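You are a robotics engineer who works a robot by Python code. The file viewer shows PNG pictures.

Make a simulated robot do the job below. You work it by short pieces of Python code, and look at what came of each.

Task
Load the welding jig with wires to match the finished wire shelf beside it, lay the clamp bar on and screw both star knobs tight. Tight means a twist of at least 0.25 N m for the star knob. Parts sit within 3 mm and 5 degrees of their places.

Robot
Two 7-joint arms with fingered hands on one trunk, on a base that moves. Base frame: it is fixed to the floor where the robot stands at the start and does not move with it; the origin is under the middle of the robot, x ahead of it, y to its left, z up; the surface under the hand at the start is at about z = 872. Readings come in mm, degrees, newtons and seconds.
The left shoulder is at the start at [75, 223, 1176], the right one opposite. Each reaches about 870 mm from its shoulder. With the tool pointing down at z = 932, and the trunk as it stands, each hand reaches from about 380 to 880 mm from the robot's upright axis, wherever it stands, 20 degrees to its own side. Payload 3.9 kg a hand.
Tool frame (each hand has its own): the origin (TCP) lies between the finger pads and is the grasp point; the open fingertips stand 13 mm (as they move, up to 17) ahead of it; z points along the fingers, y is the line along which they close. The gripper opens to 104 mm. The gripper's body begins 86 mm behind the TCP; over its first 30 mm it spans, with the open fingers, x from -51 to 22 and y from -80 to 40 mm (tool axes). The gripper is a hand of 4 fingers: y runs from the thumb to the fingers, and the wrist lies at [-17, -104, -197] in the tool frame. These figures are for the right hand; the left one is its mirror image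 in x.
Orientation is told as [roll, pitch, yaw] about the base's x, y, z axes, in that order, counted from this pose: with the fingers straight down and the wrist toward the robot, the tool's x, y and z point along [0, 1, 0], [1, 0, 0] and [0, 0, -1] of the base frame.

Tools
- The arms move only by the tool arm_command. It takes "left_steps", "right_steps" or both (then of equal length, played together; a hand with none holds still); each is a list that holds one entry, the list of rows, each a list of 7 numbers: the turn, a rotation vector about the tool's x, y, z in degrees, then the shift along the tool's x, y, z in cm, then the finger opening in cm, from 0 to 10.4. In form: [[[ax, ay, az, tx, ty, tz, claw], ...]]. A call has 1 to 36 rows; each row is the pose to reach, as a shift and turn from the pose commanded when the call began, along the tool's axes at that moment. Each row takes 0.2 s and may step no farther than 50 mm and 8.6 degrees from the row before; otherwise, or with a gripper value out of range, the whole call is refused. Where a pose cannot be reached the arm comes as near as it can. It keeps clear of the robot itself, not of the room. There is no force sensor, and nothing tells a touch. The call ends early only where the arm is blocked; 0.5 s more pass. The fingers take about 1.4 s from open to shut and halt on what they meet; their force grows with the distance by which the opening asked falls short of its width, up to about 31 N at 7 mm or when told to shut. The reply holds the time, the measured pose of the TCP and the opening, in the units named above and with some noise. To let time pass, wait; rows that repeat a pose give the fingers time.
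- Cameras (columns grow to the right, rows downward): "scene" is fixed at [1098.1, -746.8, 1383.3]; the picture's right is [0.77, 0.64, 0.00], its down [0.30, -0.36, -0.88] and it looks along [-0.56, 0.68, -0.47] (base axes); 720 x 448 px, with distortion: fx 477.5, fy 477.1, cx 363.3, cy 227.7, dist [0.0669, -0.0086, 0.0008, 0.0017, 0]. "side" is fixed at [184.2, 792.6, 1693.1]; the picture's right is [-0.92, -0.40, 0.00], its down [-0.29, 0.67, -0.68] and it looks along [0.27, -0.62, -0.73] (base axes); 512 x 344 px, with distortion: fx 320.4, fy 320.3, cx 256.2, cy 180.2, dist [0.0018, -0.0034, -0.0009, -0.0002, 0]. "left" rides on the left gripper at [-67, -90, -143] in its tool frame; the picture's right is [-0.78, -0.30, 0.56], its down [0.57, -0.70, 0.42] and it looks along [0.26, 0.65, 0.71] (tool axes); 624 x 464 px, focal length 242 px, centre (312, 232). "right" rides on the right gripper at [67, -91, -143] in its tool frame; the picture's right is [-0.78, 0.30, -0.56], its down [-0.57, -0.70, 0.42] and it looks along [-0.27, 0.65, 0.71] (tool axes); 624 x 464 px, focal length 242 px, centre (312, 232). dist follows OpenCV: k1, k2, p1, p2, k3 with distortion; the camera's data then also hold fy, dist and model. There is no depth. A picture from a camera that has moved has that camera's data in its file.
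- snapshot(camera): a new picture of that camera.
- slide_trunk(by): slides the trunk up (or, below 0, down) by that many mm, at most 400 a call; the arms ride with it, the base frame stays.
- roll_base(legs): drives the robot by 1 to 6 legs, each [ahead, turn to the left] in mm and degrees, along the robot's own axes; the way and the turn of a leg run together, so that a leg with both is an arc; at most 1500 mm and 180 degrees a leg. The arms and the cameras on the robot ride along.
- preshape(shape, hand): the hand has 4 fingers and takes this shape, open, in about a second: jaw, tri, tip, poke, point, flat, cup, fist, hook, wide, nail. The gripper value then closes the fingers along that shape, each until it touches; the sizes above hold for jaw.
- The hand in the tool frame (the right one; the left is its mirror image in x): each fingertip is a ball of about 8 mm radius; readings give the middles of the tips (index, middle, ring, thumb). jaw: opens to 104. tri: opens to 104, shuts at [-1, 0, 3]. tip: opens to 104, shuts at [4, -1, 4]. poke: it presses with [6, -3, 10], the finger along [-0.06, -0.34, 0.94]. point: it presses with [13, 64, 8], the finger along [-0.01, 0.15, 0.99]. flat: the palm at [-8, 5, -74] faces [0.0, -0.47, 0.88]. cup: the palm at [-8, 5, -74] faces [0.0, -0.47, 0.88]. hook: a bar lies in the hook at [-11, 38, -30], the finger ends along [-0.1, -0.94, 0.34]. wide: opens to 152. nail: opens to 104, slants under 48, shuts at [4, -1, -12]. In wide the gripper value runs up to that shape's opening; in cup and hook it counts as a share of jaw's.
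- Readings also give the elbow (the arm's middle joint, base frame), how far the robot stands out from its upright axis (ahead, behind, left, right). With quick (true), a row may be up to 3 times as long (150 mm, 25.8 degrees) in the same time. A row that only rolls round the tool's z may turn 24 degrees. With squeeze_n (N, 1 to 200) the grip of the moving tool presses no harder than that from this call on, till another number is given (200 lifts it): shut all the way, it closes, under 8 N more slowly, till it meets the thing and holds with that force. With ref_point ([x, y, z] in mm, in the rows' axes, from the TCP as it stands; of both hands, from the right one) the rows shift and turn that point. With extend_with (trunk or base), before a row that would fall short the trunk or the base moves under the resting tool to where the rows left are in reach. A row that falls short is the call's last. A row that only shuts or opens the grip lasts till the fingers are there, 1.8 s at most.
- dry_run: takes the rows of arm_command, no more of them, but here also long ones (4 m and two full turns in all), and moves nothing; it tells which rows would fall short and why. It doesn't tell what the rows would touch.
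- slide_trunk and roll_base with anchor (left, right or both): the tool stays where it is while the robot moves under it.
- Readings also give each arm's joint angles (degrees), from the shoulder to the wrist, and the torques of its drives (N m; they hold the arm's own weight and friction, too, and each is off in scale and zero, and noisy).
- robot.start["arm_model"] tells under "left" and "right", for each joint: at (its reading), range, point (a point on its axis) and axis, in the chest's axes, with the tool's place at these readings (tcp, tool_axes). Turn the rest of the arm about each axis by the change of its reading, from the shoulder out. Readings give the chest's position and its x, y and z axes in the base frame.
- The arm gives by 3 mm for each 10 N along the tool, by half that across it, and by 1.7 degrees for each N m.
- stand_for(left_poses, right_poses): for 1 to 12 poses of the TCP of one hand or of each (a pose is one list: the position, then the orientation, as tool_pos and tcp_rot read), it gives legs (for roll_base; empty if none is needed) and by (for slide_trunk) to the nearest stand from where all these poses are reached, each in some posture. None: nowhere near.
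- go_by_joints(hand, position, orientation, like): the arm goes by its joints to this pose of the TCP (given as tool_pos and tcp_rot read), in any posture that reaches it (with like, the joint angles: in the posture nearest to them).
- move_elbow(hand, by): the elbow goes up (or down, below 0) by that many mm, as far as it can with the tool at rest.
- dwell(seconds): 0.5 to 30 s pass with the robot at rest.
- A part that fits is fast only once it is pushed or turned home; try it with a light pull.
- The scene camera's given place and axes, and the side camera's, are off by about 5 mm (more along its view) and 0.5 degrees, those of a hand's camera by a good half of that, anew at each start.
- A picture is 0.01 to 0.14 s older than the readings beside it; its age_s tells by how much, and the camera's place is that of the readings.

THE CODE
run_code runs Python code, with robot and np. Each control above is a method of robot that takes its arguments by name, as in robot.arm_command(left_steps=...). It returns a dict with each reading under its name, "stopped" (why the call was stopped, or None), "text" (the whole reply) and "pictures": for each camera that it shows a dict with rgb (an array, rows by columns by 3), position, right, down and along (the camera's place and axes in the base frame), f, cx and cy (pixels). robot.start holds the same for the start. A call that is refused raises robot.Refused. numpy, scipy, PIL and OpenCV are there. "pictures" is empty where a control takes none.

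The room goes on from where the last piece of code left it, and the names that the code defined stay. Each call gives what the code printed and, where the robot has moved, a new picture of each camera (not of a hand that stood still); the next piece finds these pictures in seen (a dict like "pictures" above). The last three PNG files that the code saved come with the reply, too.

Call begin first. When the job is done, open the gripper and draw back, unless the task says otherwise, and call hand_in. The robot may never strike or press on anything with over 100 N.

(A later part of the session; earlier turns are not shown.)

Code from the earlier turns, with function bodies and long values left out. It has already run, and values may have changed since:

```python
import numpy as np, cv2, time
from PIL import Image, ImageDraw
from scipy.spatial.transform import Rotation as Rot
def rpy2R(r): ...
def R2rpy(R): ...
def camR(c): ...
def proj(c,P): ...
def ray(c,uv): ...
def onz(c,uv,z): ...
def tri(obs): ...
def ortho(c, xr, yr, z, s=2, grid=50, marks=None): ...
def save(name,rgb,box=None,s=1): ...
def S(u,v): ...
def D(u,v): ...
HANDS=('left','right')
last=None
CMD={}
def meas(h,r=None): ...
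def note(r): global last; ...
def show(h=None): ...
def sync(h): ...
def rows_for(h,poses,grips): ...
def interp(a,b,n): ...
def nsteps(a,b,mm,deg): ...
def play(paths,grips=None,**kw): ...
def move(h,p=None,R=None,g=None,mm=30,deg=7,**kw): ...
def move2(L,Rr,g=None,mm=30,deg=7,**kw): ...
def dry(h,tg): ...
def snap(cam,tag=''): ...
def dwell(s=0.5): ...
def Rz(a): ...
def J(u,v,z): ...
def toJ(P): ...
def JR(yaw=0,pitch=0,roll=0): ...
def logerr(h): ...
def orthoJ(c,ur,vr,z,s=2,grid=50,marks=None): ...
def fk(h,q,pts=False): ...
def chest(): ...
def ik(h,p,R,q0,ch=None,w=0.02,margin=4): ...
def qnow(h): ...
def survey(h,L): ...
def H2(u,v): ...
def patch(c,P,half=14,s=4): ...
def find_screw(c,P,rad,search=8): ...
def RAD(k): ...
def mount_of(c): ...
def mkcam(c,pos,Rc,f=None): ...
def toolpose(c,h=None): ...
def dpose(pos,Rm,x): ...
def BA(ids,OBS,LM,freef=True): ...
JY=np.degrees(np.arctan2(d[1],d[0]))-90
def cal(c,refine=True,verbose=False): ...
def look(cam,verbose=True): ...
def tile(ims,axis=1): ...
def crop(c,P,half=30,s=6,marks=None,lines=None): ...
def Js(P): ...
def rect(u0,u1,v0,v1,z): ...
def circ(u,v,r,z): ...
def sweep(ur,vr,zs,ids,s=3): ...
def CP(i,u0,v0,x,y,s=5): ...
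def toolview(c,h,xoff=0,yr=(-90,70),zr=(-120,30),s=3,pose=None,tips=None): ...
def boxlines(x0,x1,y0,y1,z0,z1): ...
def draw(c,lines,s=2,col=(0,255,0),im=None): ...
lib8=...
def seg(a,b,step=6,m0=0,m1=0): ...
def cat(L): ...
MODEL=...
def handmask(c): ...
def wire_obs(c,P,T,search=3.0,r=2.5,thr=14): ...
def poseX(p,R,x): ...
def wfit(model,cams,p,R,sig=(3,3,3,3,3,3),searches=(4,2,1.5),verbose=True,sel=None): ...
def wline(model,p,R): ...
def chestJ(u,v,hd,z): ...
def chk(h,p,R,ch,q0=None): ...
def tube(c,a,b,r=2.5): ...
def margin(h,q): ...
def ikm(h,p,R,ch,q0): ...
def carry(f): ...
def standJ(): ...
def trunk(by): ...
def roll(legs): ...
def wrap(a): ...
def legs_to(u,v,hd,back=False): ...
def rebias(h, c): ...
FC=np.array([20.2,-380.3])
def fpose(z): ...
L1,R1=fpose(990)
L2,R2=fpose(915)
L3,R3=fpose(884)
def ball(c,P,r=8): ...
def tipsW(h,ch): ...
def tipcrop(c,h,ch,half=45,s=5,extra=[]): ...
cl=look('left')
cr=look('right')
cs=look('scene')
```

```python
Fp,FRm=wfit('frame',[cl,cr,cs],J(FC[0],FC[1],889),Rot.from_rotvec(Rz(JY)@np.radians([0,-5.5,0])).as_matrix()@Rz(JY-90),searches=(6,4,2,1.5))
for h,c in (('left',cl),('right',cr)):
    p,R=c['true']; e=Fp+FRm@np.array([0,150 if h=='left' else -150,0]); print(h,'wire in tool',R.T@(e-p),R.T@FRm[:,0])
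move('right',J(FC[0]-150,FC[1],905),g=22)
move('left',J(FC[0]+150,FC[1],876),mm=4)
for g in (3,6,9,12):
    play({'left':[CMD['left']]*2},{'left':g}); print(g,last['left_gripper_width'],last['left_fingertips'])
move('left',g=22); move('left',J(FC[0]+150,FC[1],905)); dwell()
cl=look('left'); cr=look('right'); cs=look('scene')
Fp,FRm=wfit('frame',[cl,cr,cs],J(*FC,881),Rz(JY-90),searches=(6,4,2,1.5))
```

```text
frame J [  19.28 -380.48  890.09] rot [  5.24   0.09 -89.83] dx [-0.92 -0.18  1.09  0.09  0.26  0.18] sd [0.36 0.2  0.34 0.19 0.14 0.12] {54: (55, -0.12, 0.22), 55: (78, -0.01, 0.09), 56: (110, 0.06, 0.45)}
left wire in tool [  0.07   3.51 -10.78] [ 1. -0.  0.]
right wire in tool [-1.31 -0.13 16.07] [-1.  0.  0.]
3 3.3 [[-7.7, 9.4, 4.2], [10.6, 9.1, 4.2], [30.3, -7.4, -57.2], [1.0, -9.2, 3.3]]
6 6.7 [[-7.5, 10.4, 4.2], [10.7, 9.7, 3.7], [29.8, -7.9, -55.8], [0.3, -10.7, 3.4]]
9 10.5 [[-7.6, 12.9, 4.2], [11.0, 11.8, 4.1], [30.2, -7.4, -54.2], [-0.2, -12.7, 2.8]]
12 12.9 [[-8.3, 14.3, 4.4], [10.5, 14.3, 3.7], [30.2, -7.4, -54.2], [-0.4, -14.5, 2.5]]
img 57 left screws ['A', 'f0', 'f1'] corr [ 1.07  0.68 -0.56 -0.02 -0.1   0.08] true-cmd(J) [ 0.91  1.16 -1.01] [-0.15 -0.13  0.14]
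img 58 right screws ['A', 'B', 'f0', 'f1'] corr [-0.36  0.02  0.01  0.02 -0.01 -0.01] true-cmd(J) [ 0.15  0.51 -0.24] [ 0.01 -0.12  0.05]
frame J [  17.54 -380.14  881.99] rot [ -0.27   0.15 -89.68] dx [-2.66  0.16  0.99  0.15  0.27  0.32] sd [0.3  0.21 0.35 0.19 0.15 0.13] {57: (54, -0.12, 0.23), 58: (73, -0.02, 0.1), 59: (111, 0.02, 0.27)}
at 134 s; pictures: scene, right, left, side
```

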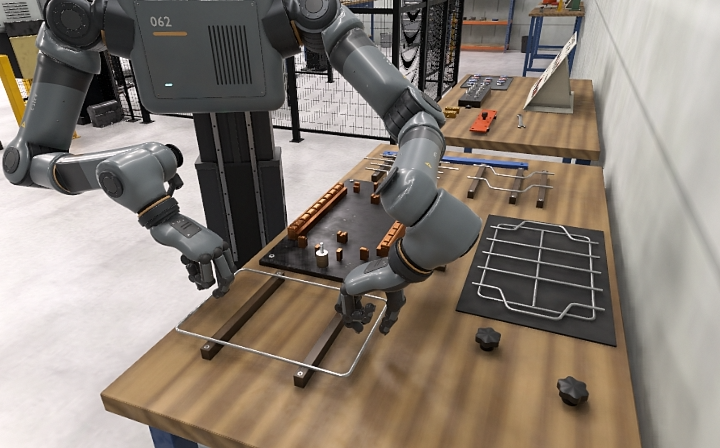

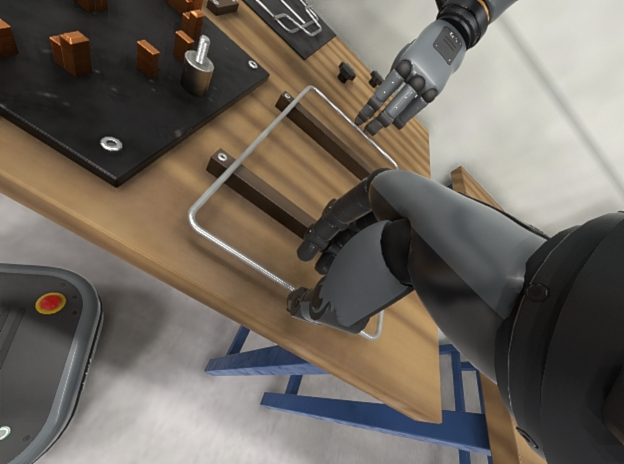

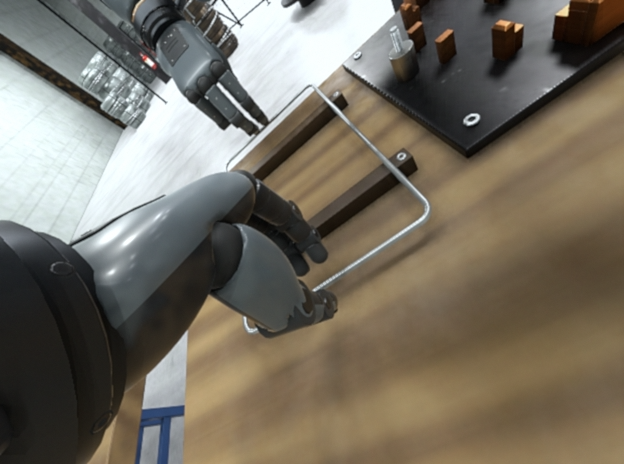

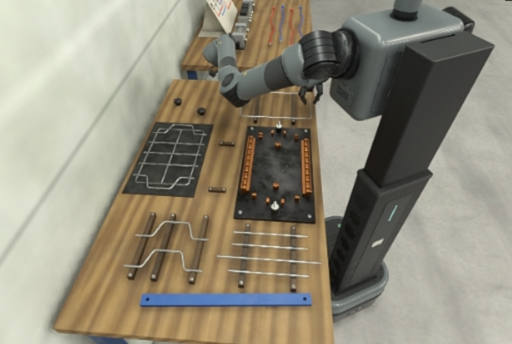

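```python
def frame_grip(Fp,FRm,z):
    yaw=Rot.from_matrix(Rz(-JY)@FRm).as_euler('xyz',degrees=True)[2]; Rr=Rz(JY+yaw)
    a=Fp+Rr@[0,150,0]; b=Fp+Rr@[0,-150,0]; a[2]=z;b[2]=z
    return (a,JR(yaw-90)),(b,JR(yaw+90))
Fp0,FR0=Fp.copy(),FRm.copy()
CMD['left']=(CMD['left'][0]+Rz(JY)@np.array([0.9,0.7,-0.5]),CMD['left'][1])
move2(*frame_grip(Fp0,FR0,883),mm=8,g=14); dwell()
cl=look('left'); cr=look('right')
play({h:[CMD[h]]*5 for h in HANDS},{'left':[8,2.5,2.5,2.5,2.5],'right':[8,2.5,2.5,2.5,2.5]},squeeze_n=200)
def grip(h=None):
    for k in ([h] if h else HANDS): print(k,'w',last[k+'_gripper_width'],[last[k+'_fingertips'][i] for i in (0,1,3)])
grip()
def frame_look(z=None,p=None,R=None):
    global Fp,FRm,cl,cr,cs
    cl=look('left'); cr=look('right'); cs=look('scene')
    if p is None:
        a=cl['true'][0]+cl['true'][1]@[0,0,1];b=cr['true'][0]+cr['true'][1]@[0,0,1]; p=(a+b)/2; d=a-b; R=Rz(np.degrees(np.arctan2(d[1],d[0]))-90)
    Fp,FRm=wfit('frame',[cl,cr,cs],p,R,searches=(6,4,2,1.5))
    for h,c in (('left',cl),('right',cr)):
        p,R=c['true']; e=Fp+FRm@np.array([0,150 if h=='left' else -150,0]); print(h,'wire in tool',R.T@(e-p))
frame_look()
```

```text
img 60 left screws ['A', 'f0', 'f1'] corr [ 0.43 -0.71 -0.77 -0.08 -0.07 -0.03] true-cmd(J) [-0.3  -0.46  0.18] [-0.2  -0.1  -0.18]
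img 61 right screws ['A', 'B', 'f0', 'f1'] corr [-0.72  0.07 -0.5   0.01  0.02 -0.12] true-cmd(J) [-0.6   0.66 -1.15] [ 0.01 -0.08 -0.22]
left w 1.1 [[-7.9, 9.0, 4.0], [10.5, 5.1, 1.9], [-0.2, -10.3, 3.0]]
right w 1.8 [[7.9, 8.9, 4.1], [-10.7, 9.1, 4.2], [0.2, -10.7, 3.0]]
img 62 left screws ['A', 'f0'] corr [ 0.41  0.04  0.61  0.04  0.03 -0.05] true-cmd(J) [ 0.57 -0.18  3.16] [-0.2  -0.09 -0.05]
img 63 right screws ['A', 'B', 'f0'] corr [ 0.11 -0.57 -0.3  -0.04  0.02 -0.09] true-cmd(J) [-0.27 -0.02 -1.05] [-0.13 -0.07 -0.19]
frame J [  20.14 -379.41  885.31] rot [ -1.71   1.05 -90.6 ] dx [ 2.45  0.84  2.26  1.06  1.71 -0.87] sd [0.87 0.38 1.12 0.48 0.6  0.19] {62: (43, -0.01, 0.21), 63: (41, 0.01, 0.12), 64: (28, 0.0, 0.28)}
left wire in tool [ 1.4  -1.94  5.34]
right wire in tool [ 3.05  2.96 -7.85]
at 138 s; pictures: scene, right, left, side
```

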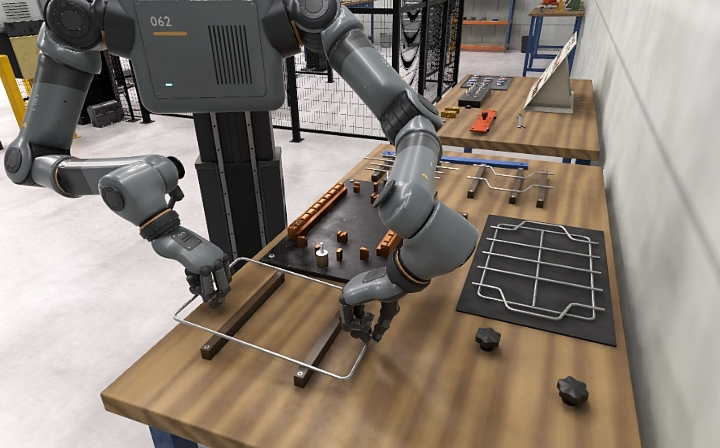

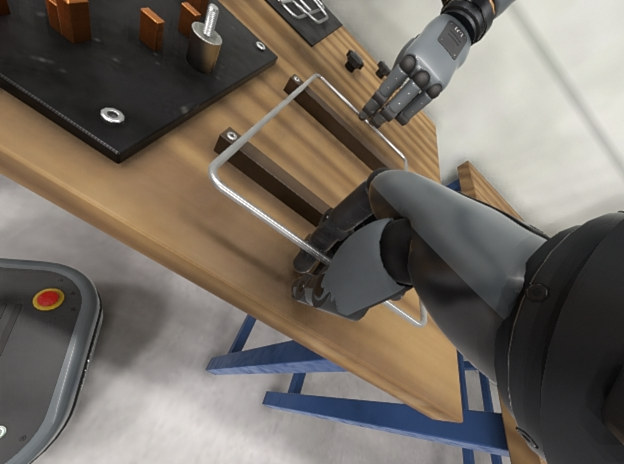

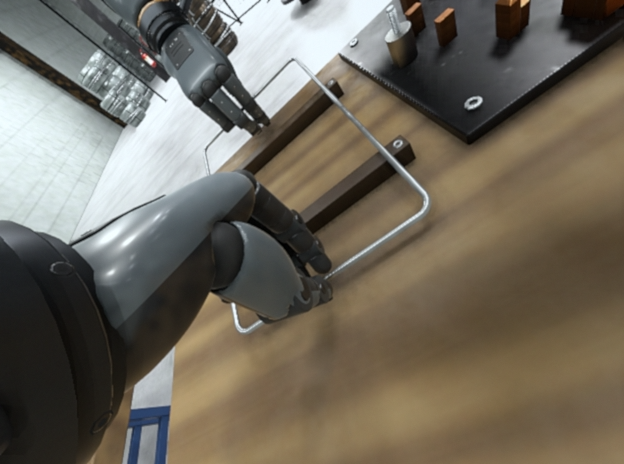

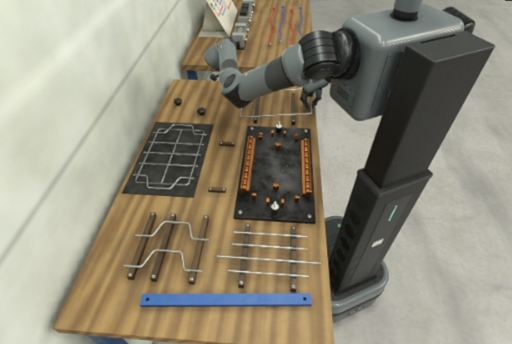

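```python
best=None
for a in (-8,-4,0,4,8):
    Fp,FRm=wfit('frame',[cl,cr,cs],J(18,-380,887),Rot.from_rotvec(Rz(JY)@np.radians([a,2,0])).as_matrix()@Rz(JY-90),sig=(5,5,5,5,5,5),searches=(7,5,3,2,1.5))
save('a.png',tile([tipcrop(cl,'left',cl),tipcrop(cr,'right',cr),tipcrop(cs,'left',cl,25,9)]))
for g in (6,10,16): play({h:[CMD[h]]*2 for h in HANDS},{'left':g,'right':g})
dwell(); frame_look(p=J(18,-380,881),R=Rz(JY-90))
```

```text
frame J [  18.05 -380.53  891.49] rot [ -6.28   0.15 -89.44] dx [ 0.05 -0.53  4.49  8.12  4.31  0.13] sd [0.34 0.25 0.4  0.19 0.18 0.13] {62: (40, 0.06, 0.26), 63: (77, -0.08, 0.12), 64: (91, -0.01, 0.27)}
frame J [  18.05 -380.54  891.49] rot [ -6.27   0.16 -89.44] dx [ 0.05 -0.54  4.49  4.13  4.29  0.34] sd [0.34 0.25 0.4  0.19 0.18 0.13] {62: (40, 0.06, 0.26), 63: (77, -0.07, 0.12), 64: (91, -0.0, 0.27)}
frame J [  18.06 -380.54  891.5 ] rot [ -6.28   0.17 -89.44] dx [ 0.06 -0.54  4.5   0.15  4.28  0.57] sd [0.34 0.25 0.4  0.19 0.18 0.13] {62: (40, 0.06, 0.27), 63: (77, -0.07, 0.13), 64: (91, -0.0, 0.29)}
frame J [  18.06 -380.55  891.49] rot [ -6.27   0.18 -89.44] dx [ 0.06 -0.55  4.49 -3.84  4.25  0.78] sd [0.34 0.25 0.4  0.19 0.18 0.14] {62: (40, 0.05, 0.27), 63: (77, -0.07, 0.14), 64: (91, -0.01, 0.28)}
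frame J [  18.05 -380.55  891.48] rot [ -6.27   0.18 -89.44] dx [ 0.05 -0.55  4.48 -7.83  4.22  1.  ] sd [0.35 0.25 0.4  0.19 0.18 0.14] {62: (40, 0.06, 0.27), 63: (77, -0.08, 0.14), 64: (91, -0.01, 0.3)}
OFF left 8.2 0.6
clock: 140.2
left_tool_pos: [733.6, -299.6, 891.2]
left_tcp_rot: [0.6, 0.0, -160.8]
left_gripper_width: 9.9
left_shape: tri
left_fingertips: [[-8.5, 15.4, 5.4], [11.2, 15.0, 3.7], [29.9, -7.1, -54.1], [0.3, -13.3, 2.9]]
left_joint angles: [36.4, 40.7, -27.7, 70.0, 87.5, -96.9, -98.5]
left_joint torques: [12.26, 2.75, 2.32, 2.29, 0.33, 0.08, -0.15]
left_elbow: [606.7, -19.2, 1134.5]
right_tool_pos: [449.5, -396.2, 881.9]
right_tcp_rot: [-0.2, -0.1, 19.0]
right_gripper_width: 9.4
right_shape: tri
right_fingertips: [[8.0, 13.8, 3.7], [-10.6, 13.3, 4.0], [-29.4, -7.4, -54.6], [0.7, -12.7, 3.6]]
ri
Traceback (most recent call last):
  File "code31", line 6, in <module>
    for g in (6,10,16): play({h:[CMD[h]]*2 for h in HANDS},{'left':g,'right':g})
                        ~~~~^^^^^^^^^^^^^^^^^^^^^^^^^^^^^^^^^^^^^^^^^^^^^^^^^^^^
RuntimeError: move fell short
at 140 s; pictures: scene, right, left, side, a.png
```

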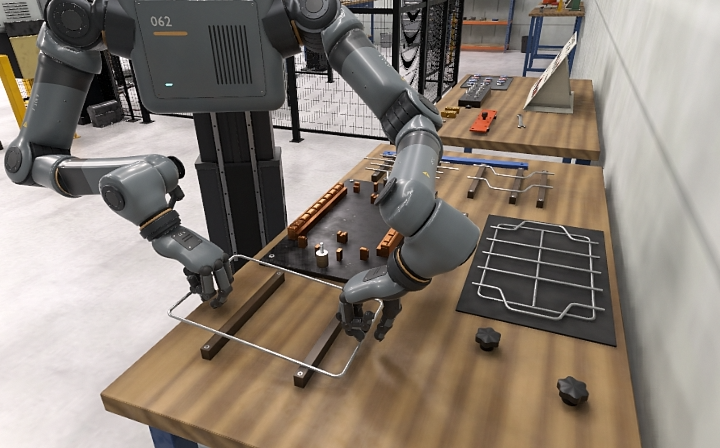

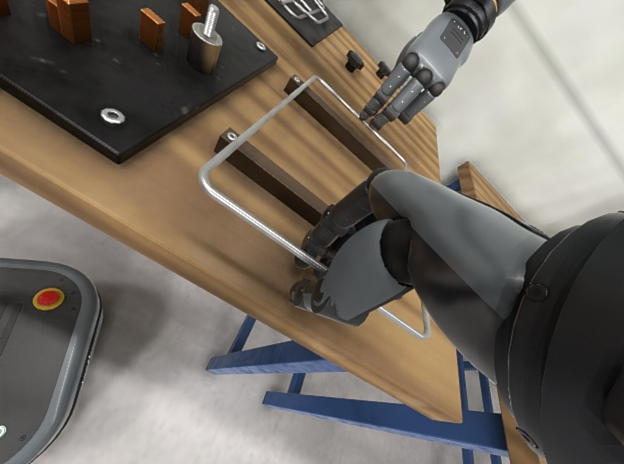

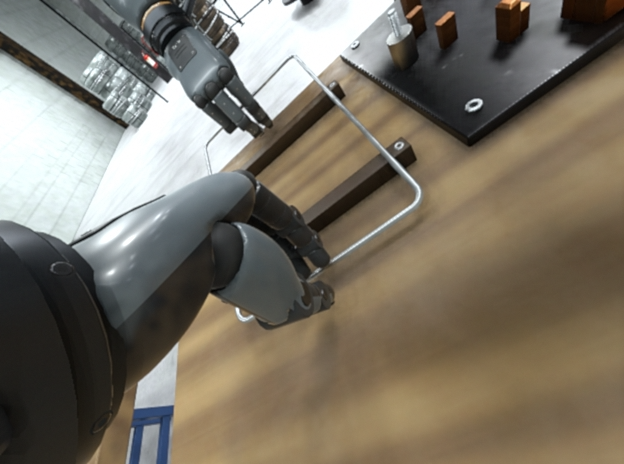

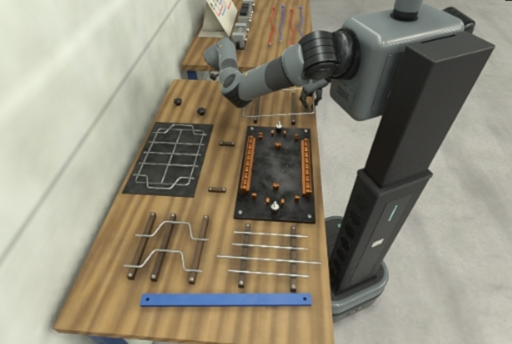

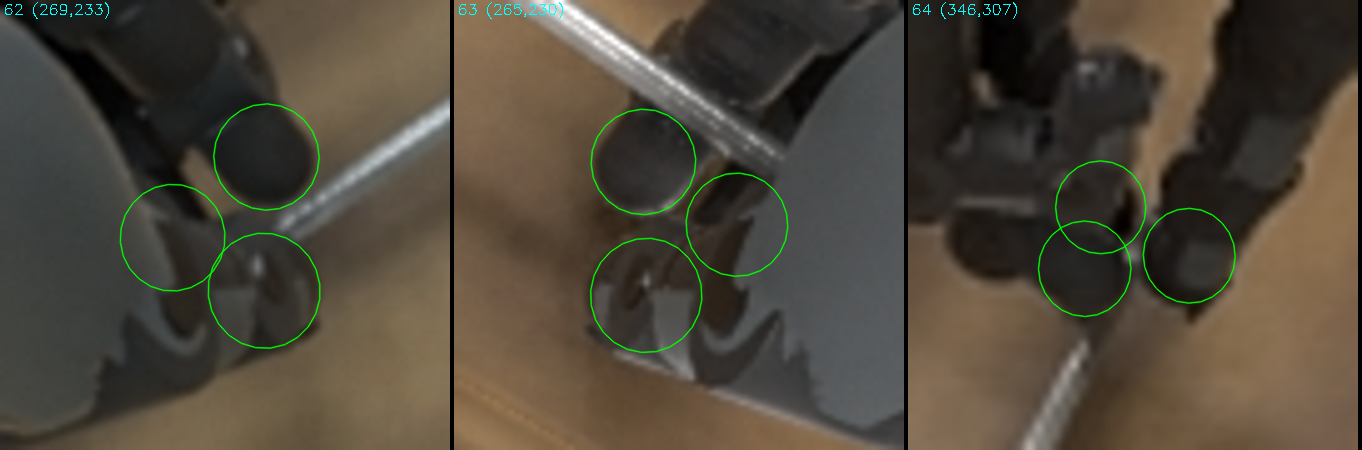

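```python
CMD['left'],CMD['right']=frame_grip(Fp0,FR0,883)
move('left',CMD['left'][0]+[0,0,24],mm=3); show()
for g in (16,24): play({'right':[CMD['right']]*2},{'right':g})
dwell(); frame_look(p=J(14,-380,881),R=Rz(JY-90))
```

```text
left pos [ 731.3 -299.4  908.3] rot [0.1, 0.0, -161.0] w 10.0 q [ 36.8  43.  -28.5  73.3  90.  -97.5 -95.7] elb [ 609.5  -12.  1143.7]
right pos [ 451.  -397.3  879.9] rot [-0.1, -0.1, 19.0] w 9.5 q [  8.9  31.1 -48.3 120.7  30.  -63.6  -4.3] elb [   9.4 -462.3 1044. ]
img 65 left screws ['A', 'f0', 'f1'] corr [ 0.51 -0.74 -0.46 -0.04 -0.05  0.07] true-cmd(J) [-0.78 -0.86  0.14] [-0.11 -0.04 -0.03]
img 66 right screws ['A', 'B', 'f0', 'f1'] corr [-0.19 -0.54 -0.51  0.03  0.01 -0.13] true-cmd(J) [ 0.14 -0.5  -2.11] [-0.02 -0.05 -0.23]
frame J [  16.21 -379.48  881.9 ] rot [ -0.3    0.11 -89.78] dx [2.21 0.52 0.9  0.11 0.3  0.22] sd [0.31 0.21 0.34 0.19 0.15 0.12] {65: (53, -0.12, 0.23), 66: (79, -0.08, 0.09), 67: (103, 0.07, 0.31)}
left wire in tool [-1.32  0.55 26.02]
right wire in tool [ 1.43 -1.46 -1.79]
at 144 s; pictures: scene, right, left, side
```

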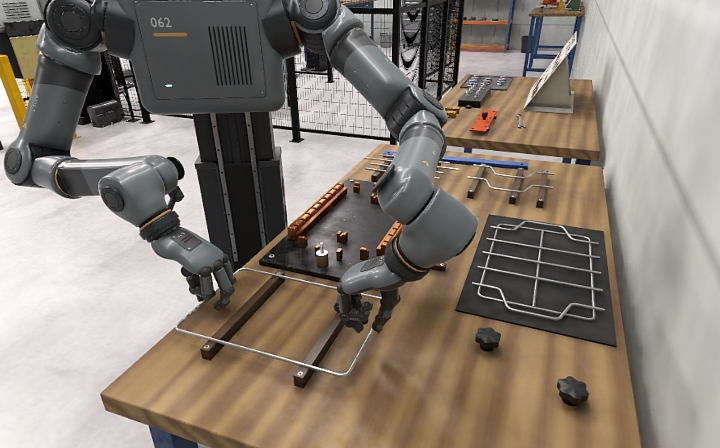

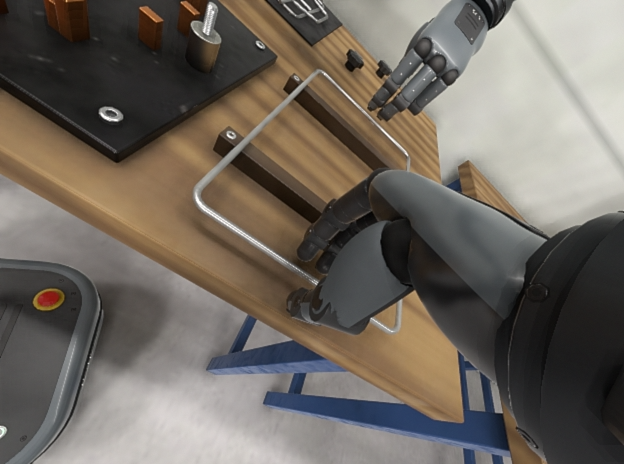

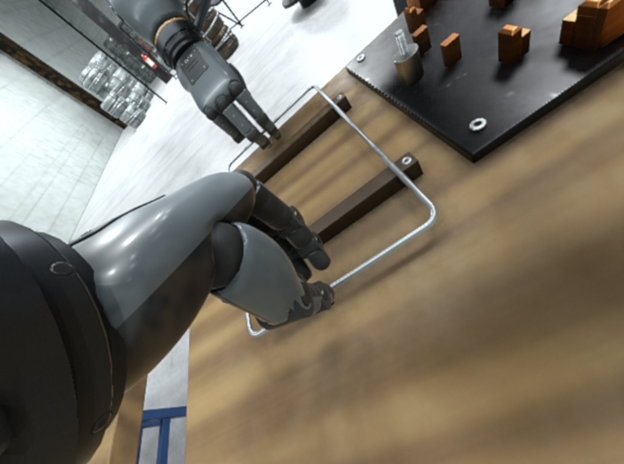

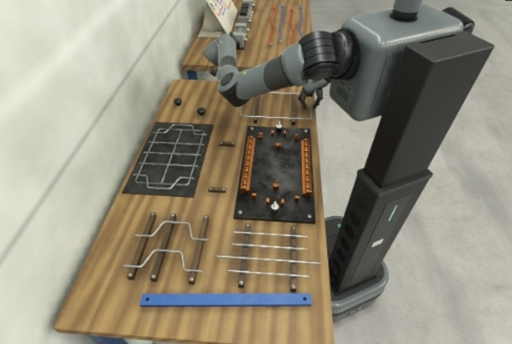

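```python
rebias('right',cr); CMD['left']=(CMD['left'][0]+Rz(JY)@np.array([-0.6,-0.6,0.1]),CMD['left'][1])
Fp0,FR0=Fp+Rz(JY)@np.array([0,-1.5,0]),FRm.copy()   # grip 1.5 mm toward the middle fingers' side
Fp0=Fp+Rz(JY)@np.array([0,1.5,0])
move2(*frame_grip(Fp0,FR0,890),mm=8,g=18); move2(*frame_grip(Fp0,FR0,877),mm=5); dwell()
cl=look('left'); cr=look('right'); print([toJ(c['true'][0]) for c in (cl,cr)])
play({h:[CMD[h]]*5 for h in HANDS},{'left':[10,5,1,1,1],'right':[10,5,1,1,1]}); grip()
move2(*frame_grip(Fp0,FR0,889),mm=3); dwell(); grip()
frame_look(p=Fp+[0,0,12],R=FRm)
```

```text
img 68 left screws ['A', 'f0', 'f1'] corr [ 0.11  0.21  0.08  0.02 -0.05  0.09] true-cmd(J) [0.02 0.62 0.53] [-0.05 -0.06  0.04]
img 69 right screws ['A', 'B', 'f0', 'f1'] corr [-0.51  0.19  0.04  0.05 -0.01 -0.11] true-cmd(J) [-0.21  1.09  1.64] [-0.01 -0.13 -0.16]
[array([ 166.24, -376.78,  877.53]), array([-133.99, -377.46,  878.64])]
left w 0.1 [[-7.4, 3.8, 3.0], [10.4, -0.7, 1.0], [-0.2, -1.8, -0.5]]
right w 0.2 [[6.9, 2.8, 2.4], [-11.0, 0.3, 0.8], [1.1, -3.0, 1.5]]
left w 0.1 [[-7.4, 3.8, 3.0], [11.4, -1.8, 0.9], [-0.2, -1.8, -0.5]]
right w 0.2 [[6.9, 2.8, 2.4], [-11.0, 0.3, 0.8], [-0.4, -1.7, 1.4]]
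img 70 left screws ['A', 'f0', 'f1'] corr [ 0.12  0.25  0.32  0.03 -0.03  0.05] true-cmd(J) [0.35 0.29 0.62] [-0.03 -0.04  0.  ]
img 71 right screws ['A', 'B', 'f0', 'f1'] corr [-0.39  0.48  0.26  0.09  0.01 -0.09] true-cmd(J) [-0.28  0.36  0.71] [ 0.03 -0.12 -0.14]
frame J [  15.74 -379.38  892.77] rot [  1.74   1.41 -88.51] dx [-0.48  0.09 -1.13  1.32 -2.02  1.25] sd [0.86 2.21 1.1  1.29 0.37 0.57] {70: (2, -0.07, 0.2), 71: (8, -0.01, 0.22), 72: (21, -0.33, 0.49)}
left wire in tool [-1.52  0.93 -7.71]
right wire in tool [-4.99 -0.09  1.49]
at 153 s; pictures: scene, right, left, side
```

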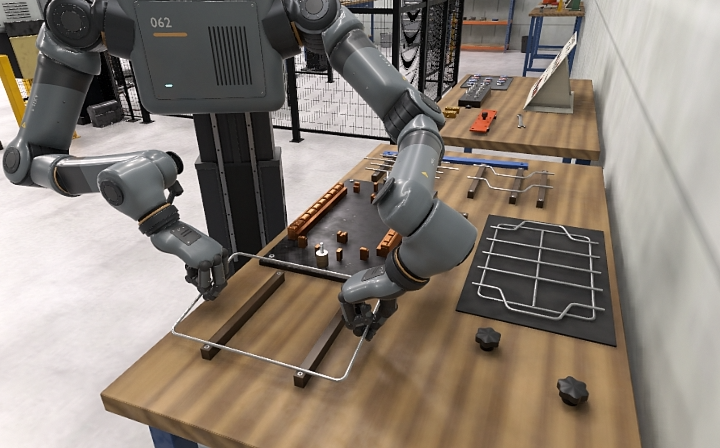

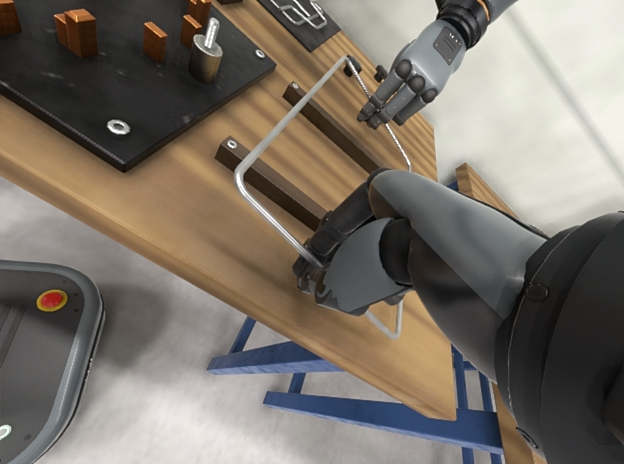

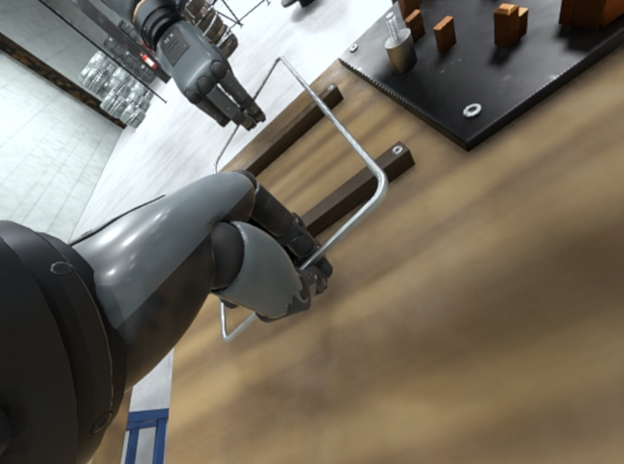

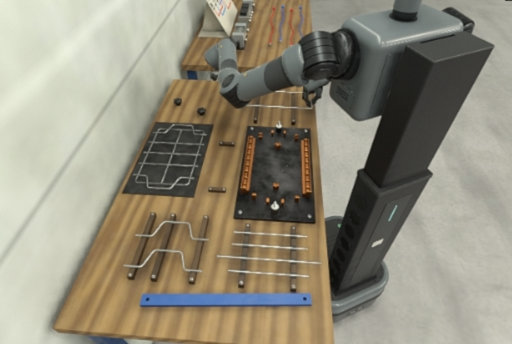

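```python
for a in (8,12,16):
    Fp,FRm=wfit('frame',[cl,cr,cs],J(16,-380,900),Rot.from_rotvec(Rz(JY)@np.radians([a,0,0])).as_matrix()@Rz(JY-90),sig=(5,5,5,5,5,5),searches=(7,5,3,2,1.5))
for h,c in (('left',cl),('right',cr)):
    p,R=c['true']; e=Fp+FRm@np.array([0,150 if h=='left' else -150,0]); print(h,'wire in tool',R.T@(e-p),R.T@FRm[:,0]); print(c['tips'][h])
W=[wline('frame',Fp,FRm)]
def bright(im,g=0.6): return (255*(im/255.)**g).astype(np.uint8)
save('a.png',bright(tile([tile([tipcrop(cl,'left',cl,extra=W),tipcrop(cr,'right',cr,extra=W),tipcrop(cs,'left',cl,25,9,W)]),tile([tipcrop(cr,'left',cl,25,9,W),tipcrop(cl,'right',cr,25,9,W),tipcrop(cs,'right',cr,25,9,W)])],0)))
```

```text
frame J [  16.68 -391.37  903.12] rot [  0.04  13.08 -90.36] dx [  0.68 -11.37   3.12   5.07  -0.06  -0.36] sd [0.39 0.18 0.35 0.21 0.16 0.11] {70: (39, -0.08, 0.26), 71: (71, 0.0, 0.11), 72: (104, 0.08, 0.34)}
frame J [  16.68 -391.36  903.12] rot [  0.04  13.08 -90.36] dx [  0.68 -11.36   3.12   1.08  -0.04  -0.37] sd [0.38 0.18 0.35 0.21 0.16 0.11] {70: (39, -0.08, 0.21), 71: (71, 0.0, 0.11), 72: (104, 0.08, 0.33)}
frame J [  16.67 -391.36  903.15] rot [  0.04  13.1  -90.36] dx [  0.67 -11.36   3.15  -2.9   -0.03  -0.37] sd [0.39 0.18 0.35 0.21 0.16 0.11] {70: (39, -0.07, 0.26), 71: (71, 0.02, 0.12), 72: (105, 0.08, 0.37)}
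left wire in tool [ 15.23  -0.05 -13.61] [0.97 0.01 0.23]
[[ -7.4   3.8   3. ]
 [ 11.4  -1.8   0.9]
 [ 30.3  -4.1 -64.7]
 [ -0.2  -1.8  -0.5]]
right wire in tool [-12.2    0.75 -13.35] [-0.97 -0.01  0.23]
[[  6.9   2.8   2.4]
 [-11.    0.3   0.8]
 [-29.8  -3.6 -63.4]
 [ -0.4  -1.7   1.4]]
at 153 s; pictures: a.png
```

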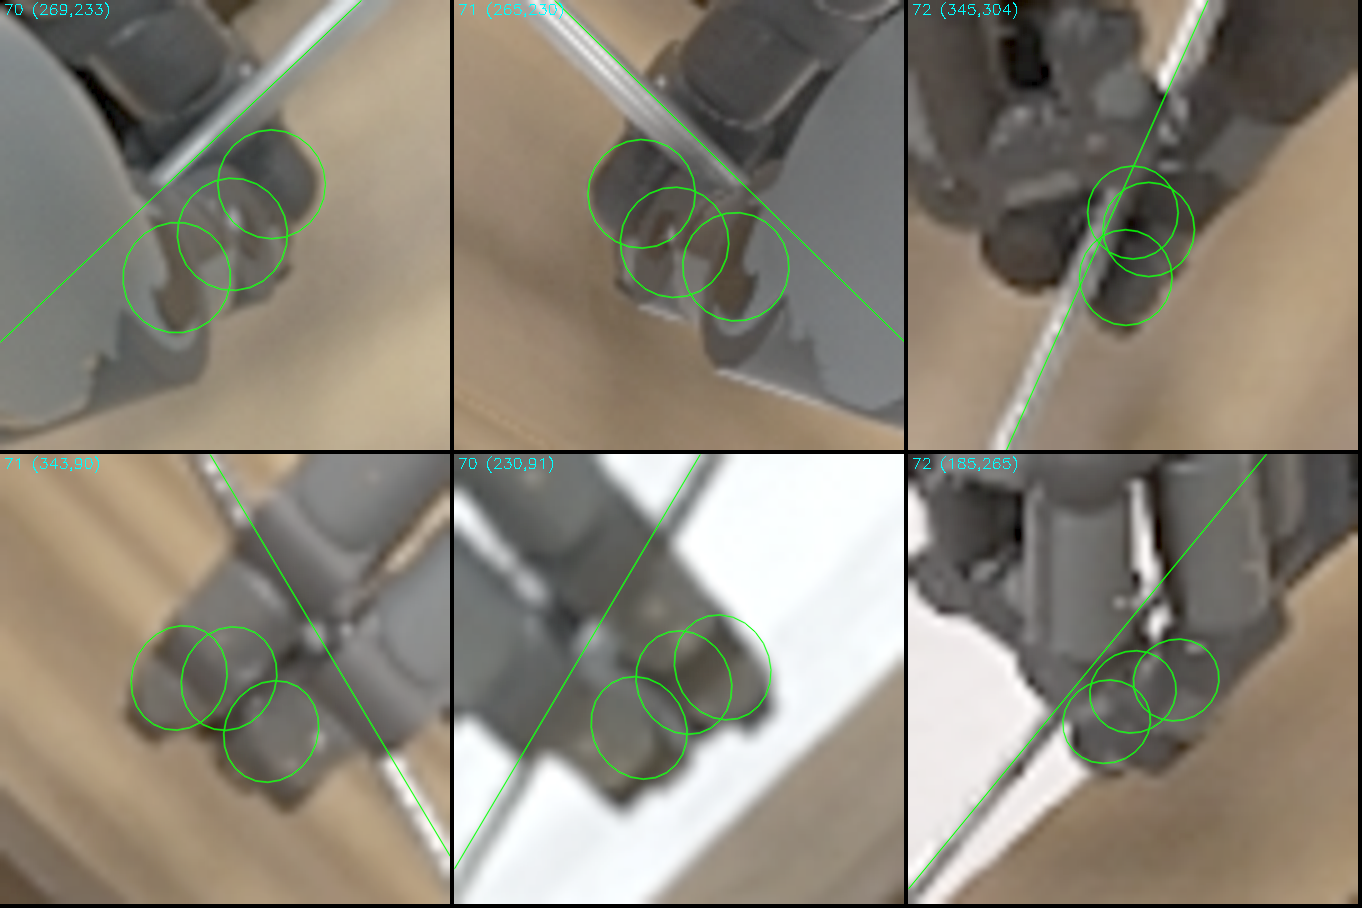

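```python
def overlay(c,model,p,R,s=2,im=None):
    if im is None: im=np.array(Image.fromarray(c['rgb']).resize((c['rgb'].shape[1]*s,c['rgb'].shape[0]*s),Image.BICUBIC))
    (Pm,Tm),_=MODEL[model]
    for q in (proj(c,p+Pm@R.T)+.5)*s-.5:
        if np.isfinite(q).all() and abs(q).max()<5000: cv2.circle(im,tuple(int(round(a*8)) for a in q),8,(255,0,0),-1,cv2.LINE_AA,3)
    return im
save('a.png',tile([overlay(cr,'frame',Fp,FRm,3)[120:1080,660:1300],overlay(cl,'frame',Fp,FRm,3)[120:1080,600:1240]]))
save('b.png',overlay(cs,'frame',Fp,FRm,4)[960:1600,640:1640])
```

```text
at 153 s; pictures: a.png, b.png
```

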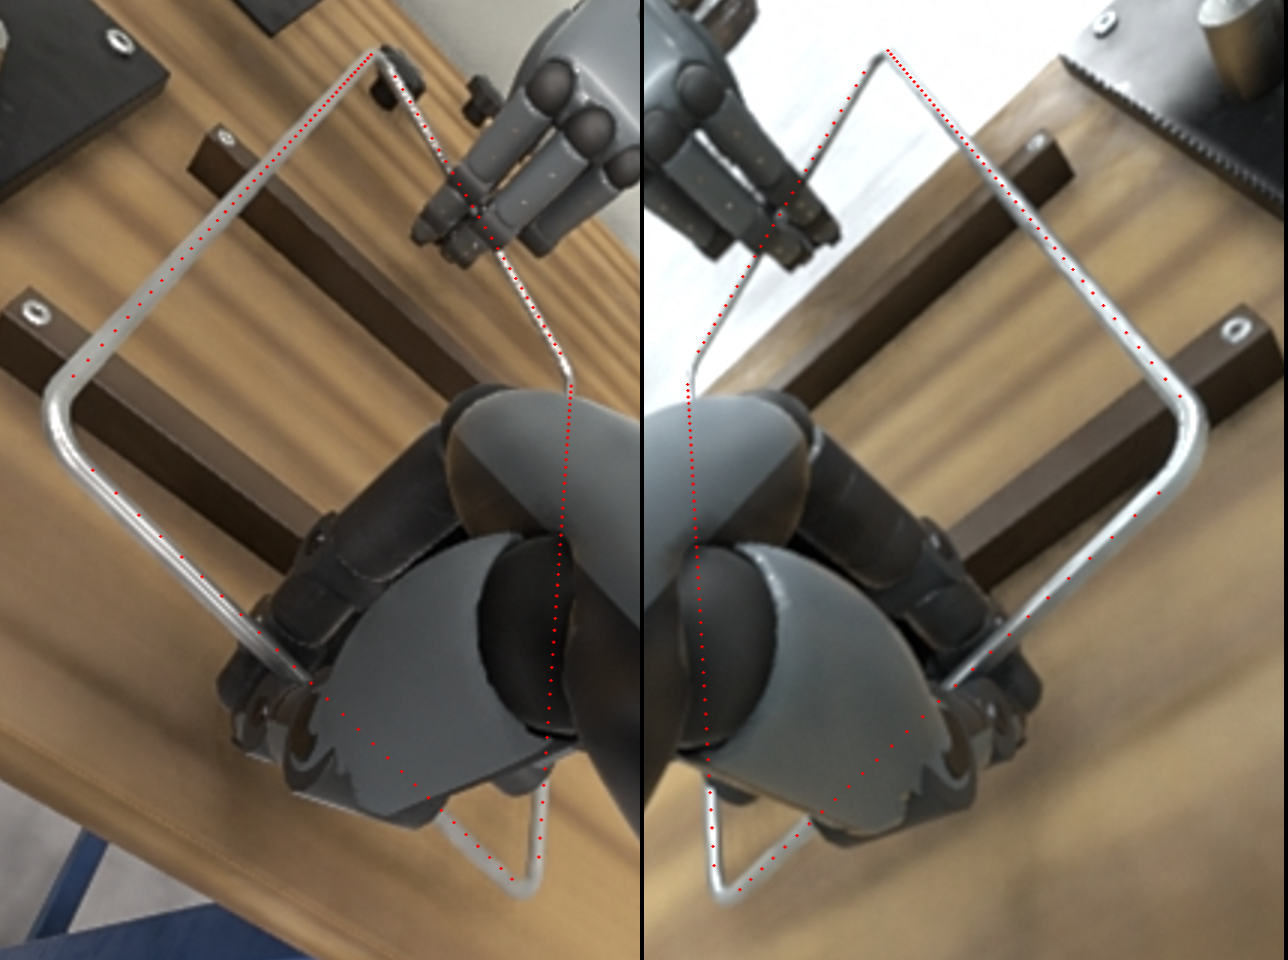

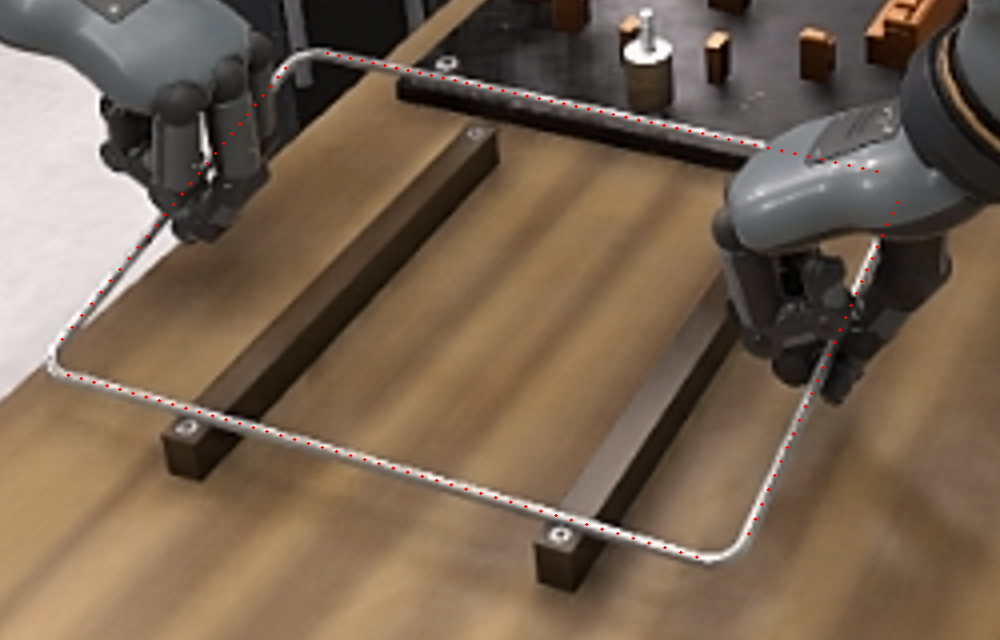

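```python
lib8=lib8.replace("e=res(x)/S*2; return np.r_[0.3*np.sign(e)*np.sqrt(np.log1p(e*e)),x/np.array(sig)]","k=max(1,sr*1.2); e=res(x)/S*2/k; return np.r_[0.3*k*np.sign(e)*np.sqrt(2*(np.sqrt(1+e*e)-1)),x/np.array(sig)]")
open('lib8.py','w').write(lib8); exec(lib8)
sh=Rz(JY)@np.array([0,6,0.])
move2(*frame_grip(Fp0+sh,FR0,876),mm=2.5)
for g in (3,6,10,18): play({h:[CMD[h]]*2 for h in HANDS},{'left':g,'right':g}); grip()
dwell(); frame_look(p=J(16,-387,881),R=Rz(JY-90)); print([toJ(c['true'][0]) for c in (cl,cr)])
```

```text
left w 1.7 [[-7.5, 8.8, 4.7], [10.9, 8.9, 3.5], [0.3, -10.8, 2.8]]
right w 3.0 [[8.0, 8.8, 4.1], [-9.8, 9.2, 4.1], [-0.3, -9.4, 3.1]]
left w 4.1 [[-8.3, 10.9, 4.0], [10.5, 11.1, 4.1], [0.4, -12.6, 3.3]]
right w 6.0 [[8.1, 11.3, 4.6], [-11.0, 10.8, 3.6], [-0.1, -11.1, 3.1]]
left w 7.6 [[-8.4, 13.3, 4.5], [10.8, 12.9, 4.4], [0.7, -14.4, 3.0]]
right w 9.5 [[7.8, 12.8, 4.3], [-11.1, 12.8, 3.5], [0.5, -12.8, 4.2]]
left w 14.6 [[-7.3, 16.8, 3.8], [11.1, 17.2, 4.8], [-0.1, -17.1, 3.7]]
right w 17.1 [[8.4, 16.5, 4.0], [-10.2, 17.0, 4.8], [-1.1, -17.2, 2.5]]
img 73 left screws ['A', 'f0', 'f1'] corr [ 0.65  0.1  -0.03  0.01 -0.02  0.06] true-cmd(J) [-0.45  0.41  0.62] [-0.05 -0.02  0.01]
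img 74 right screws ['A', 'B', 'f0', 'f1'] corr [-0.4   0.03  0.21  0.08  0.02 -0.11] true-cmd(J) [-0.17  0.65  1.11] [ 0.03 -0.11 -0.16]
frame J [  15.66 -385.15  881.38] rot [ -0.08   0.05 -90.31] dx [-0.34  1.85  0.38  0.05  0.08 -0.31] sd [0.29 0.16 0.25 0.16 0.12 0.1 ] {73: (56, -0.09, 0.29), 74: (88, 0.09, 0.11), 75: (108, 0.35, 0.52)}
left wire in tool [14.99  0.16 -4.53]
right wire in tool [-12.43  -0.38  -4.49]
[array([ 165.76, -370.99,  876.62]), array([-133.95, -371.9 ,  877.11])]
at 158 s; pictures: scene, right, left, side
```

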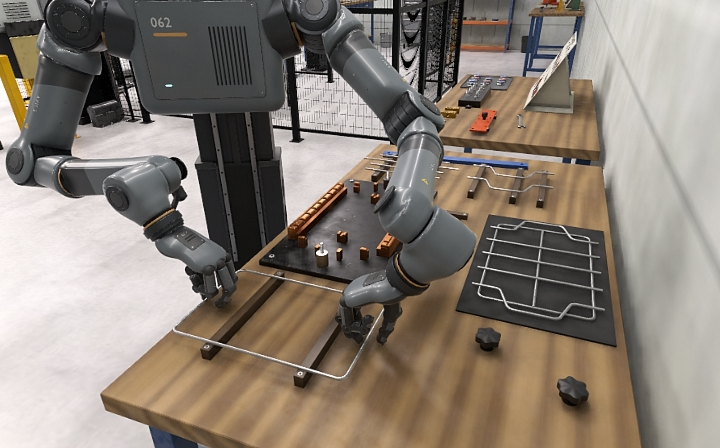

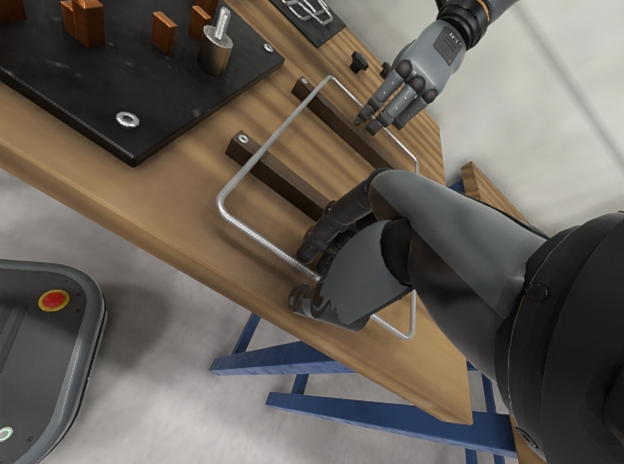

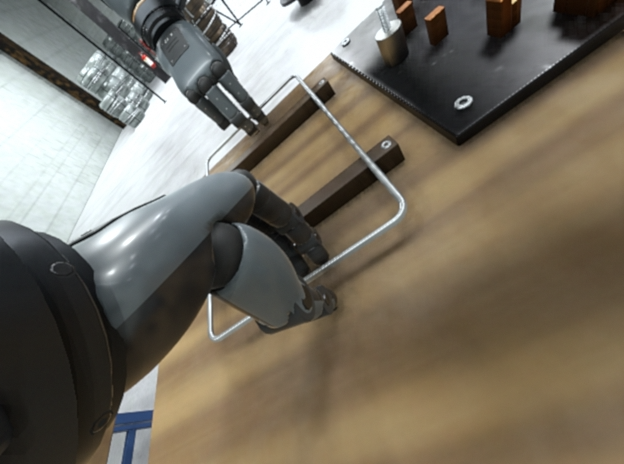

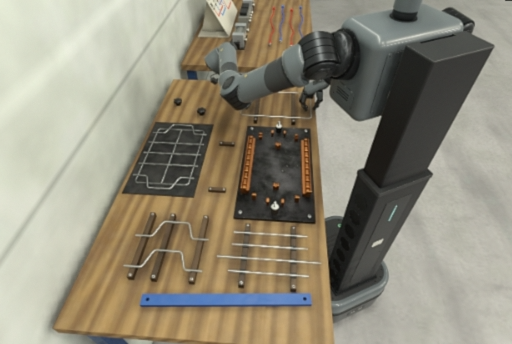

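```python
CMD['left']=(CMD['left'][0]+Rz(JY)@np.array([-0.2,0.4,0.6]),CMD['left'][1]); CMD['right']=(CMD['right'][0]+Rz(JY)@np.array([-0.2,0.6,1.0]),CMD['right'][1])
Fp0,FR0=Fp+Rz(JY)@np.array([0,1.2,0]),FRm.copy()
move2(*frame_grip(Fp0,FR0,875.3),mm=5); dwell()
cl=look('left'); cr=look('right'); print([toJ(c['true'][0]) for c in (cl,cr)])
play({h:[CMD[h]]*5 for h in HANDS},{'left':[12,7,2.5,2.5,2.5],'right':[12,7,2.5,2.5,2.5]}); grip()
frame_look(p=Fp,R=FRm)
move2(*frame_grip(Fp0,FR0,885),mm=2.5); dwell(); grip()
frame_look(p=Fp+[0,0,7],R=FRm)
```

```text
img 76 left screws ['A', 'f0', 'f1'] corr [ 0.4  -0.13 -0.17 -0.01 -0.02  0.05] true-cmd(J) [-0.15  0.08  0.43] [-0.02 -0.02  0.02]
img 77 right screws ['A', 'B', 'f0', 'f1'] corr [-0.18  0.41  0.37  0.09 -0.02  0.12] true-cmd(J) [-0.47  0.67  0.02] [ 0.03 -0.15  0.33]
[array([ 165.51, -384.69,  875.73]), array([-134.8 , -382.46,  875.32])]
left w 2.5 [[-8.9, 9.4, 4.0], [10.5, 8.8, 4.5], [0.2, -11.6, 3.2]]
right w 3.4 [[7.8, 9.4, 4.4], [-10.6, 8.4, 3.8], [-0.1, -10.1, 3.7]]
img 78 left screws ['A', 'f0', 'f1'] corr [ 0.46 -0.15 -0.07 -0.02 -0.01  0.06] true-cmd(J) [-0.09  0.05  0.58] [-0.02  0.    0.03]
img 79 right screws ['A', 'B', 'f0', 'f1'] corr [-0.18  0.49  0.4   0.09 -0.05  0.11] true-cmd(J) [-0.38  0.73  0.15] [ 0.02 -0.18  0.32]
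frame J [  17.35 -386.08  881.38] rot [ -0.06   0.02 -90.45] dx [ 1.69 -0.93  0.   -0.03 -0.02 -0.13] sd [0.3  0.17 0.27 0.16 0.12 0.1 ] {78: (57, 0.01, 0.3), 79: (85, -0.0, 0.11), 80: (105, 0.41, 0.53)}
left wire in tool [ 2.52 -1.79 -5.34]
right wire in tool [-2.5   2.09 -6.09]
left w 2.2 [[-8.9, 9.4, 4.0], [10.5, 8.8, 4.5], [0.1, -9.5, 3.1]]
right w 2.9 [[7.8, 9.9, 4.5], [-10.6, 8.4, 3.8], [0.2, -11.4, 2.2]]
img 81 left screws ['A', 'f0', 'f1'] corr [ 1.04 -0.38 -0.72 -0.05 -0.05  0.1 ] true-cmd(J) [ 0.45 -0.44 -0.77] [-0.06 -0.04  0.07]
img 82 right screws ['A', 'B', 'f0', 'f1'] corr [-0.85  0.09 -0.34  0.02 -0.02  0.13] true-cmd(J) [0.21 0.21 0.46] [-0.04 -0.13  0.34]
frame J [  15.75 -386.25  882.24] rot [  0.51   0.02 -90.39] dx [-1.6  -0.17 -6.14 -0.   -0.57  0.06] sd [0.29 0.17 0.27 0.16 0.12 0.1 ] {81: (55, -0.19, 0.49), 82: (84, 0.06, 0.1), 83: (107, 0.23, 0.49)}
left wire in tool [2.06 0.37 0.67]
right wire in tool [-2.3  -0.13  4.54]
at 164 s; pictures: scene, right, left, side
```

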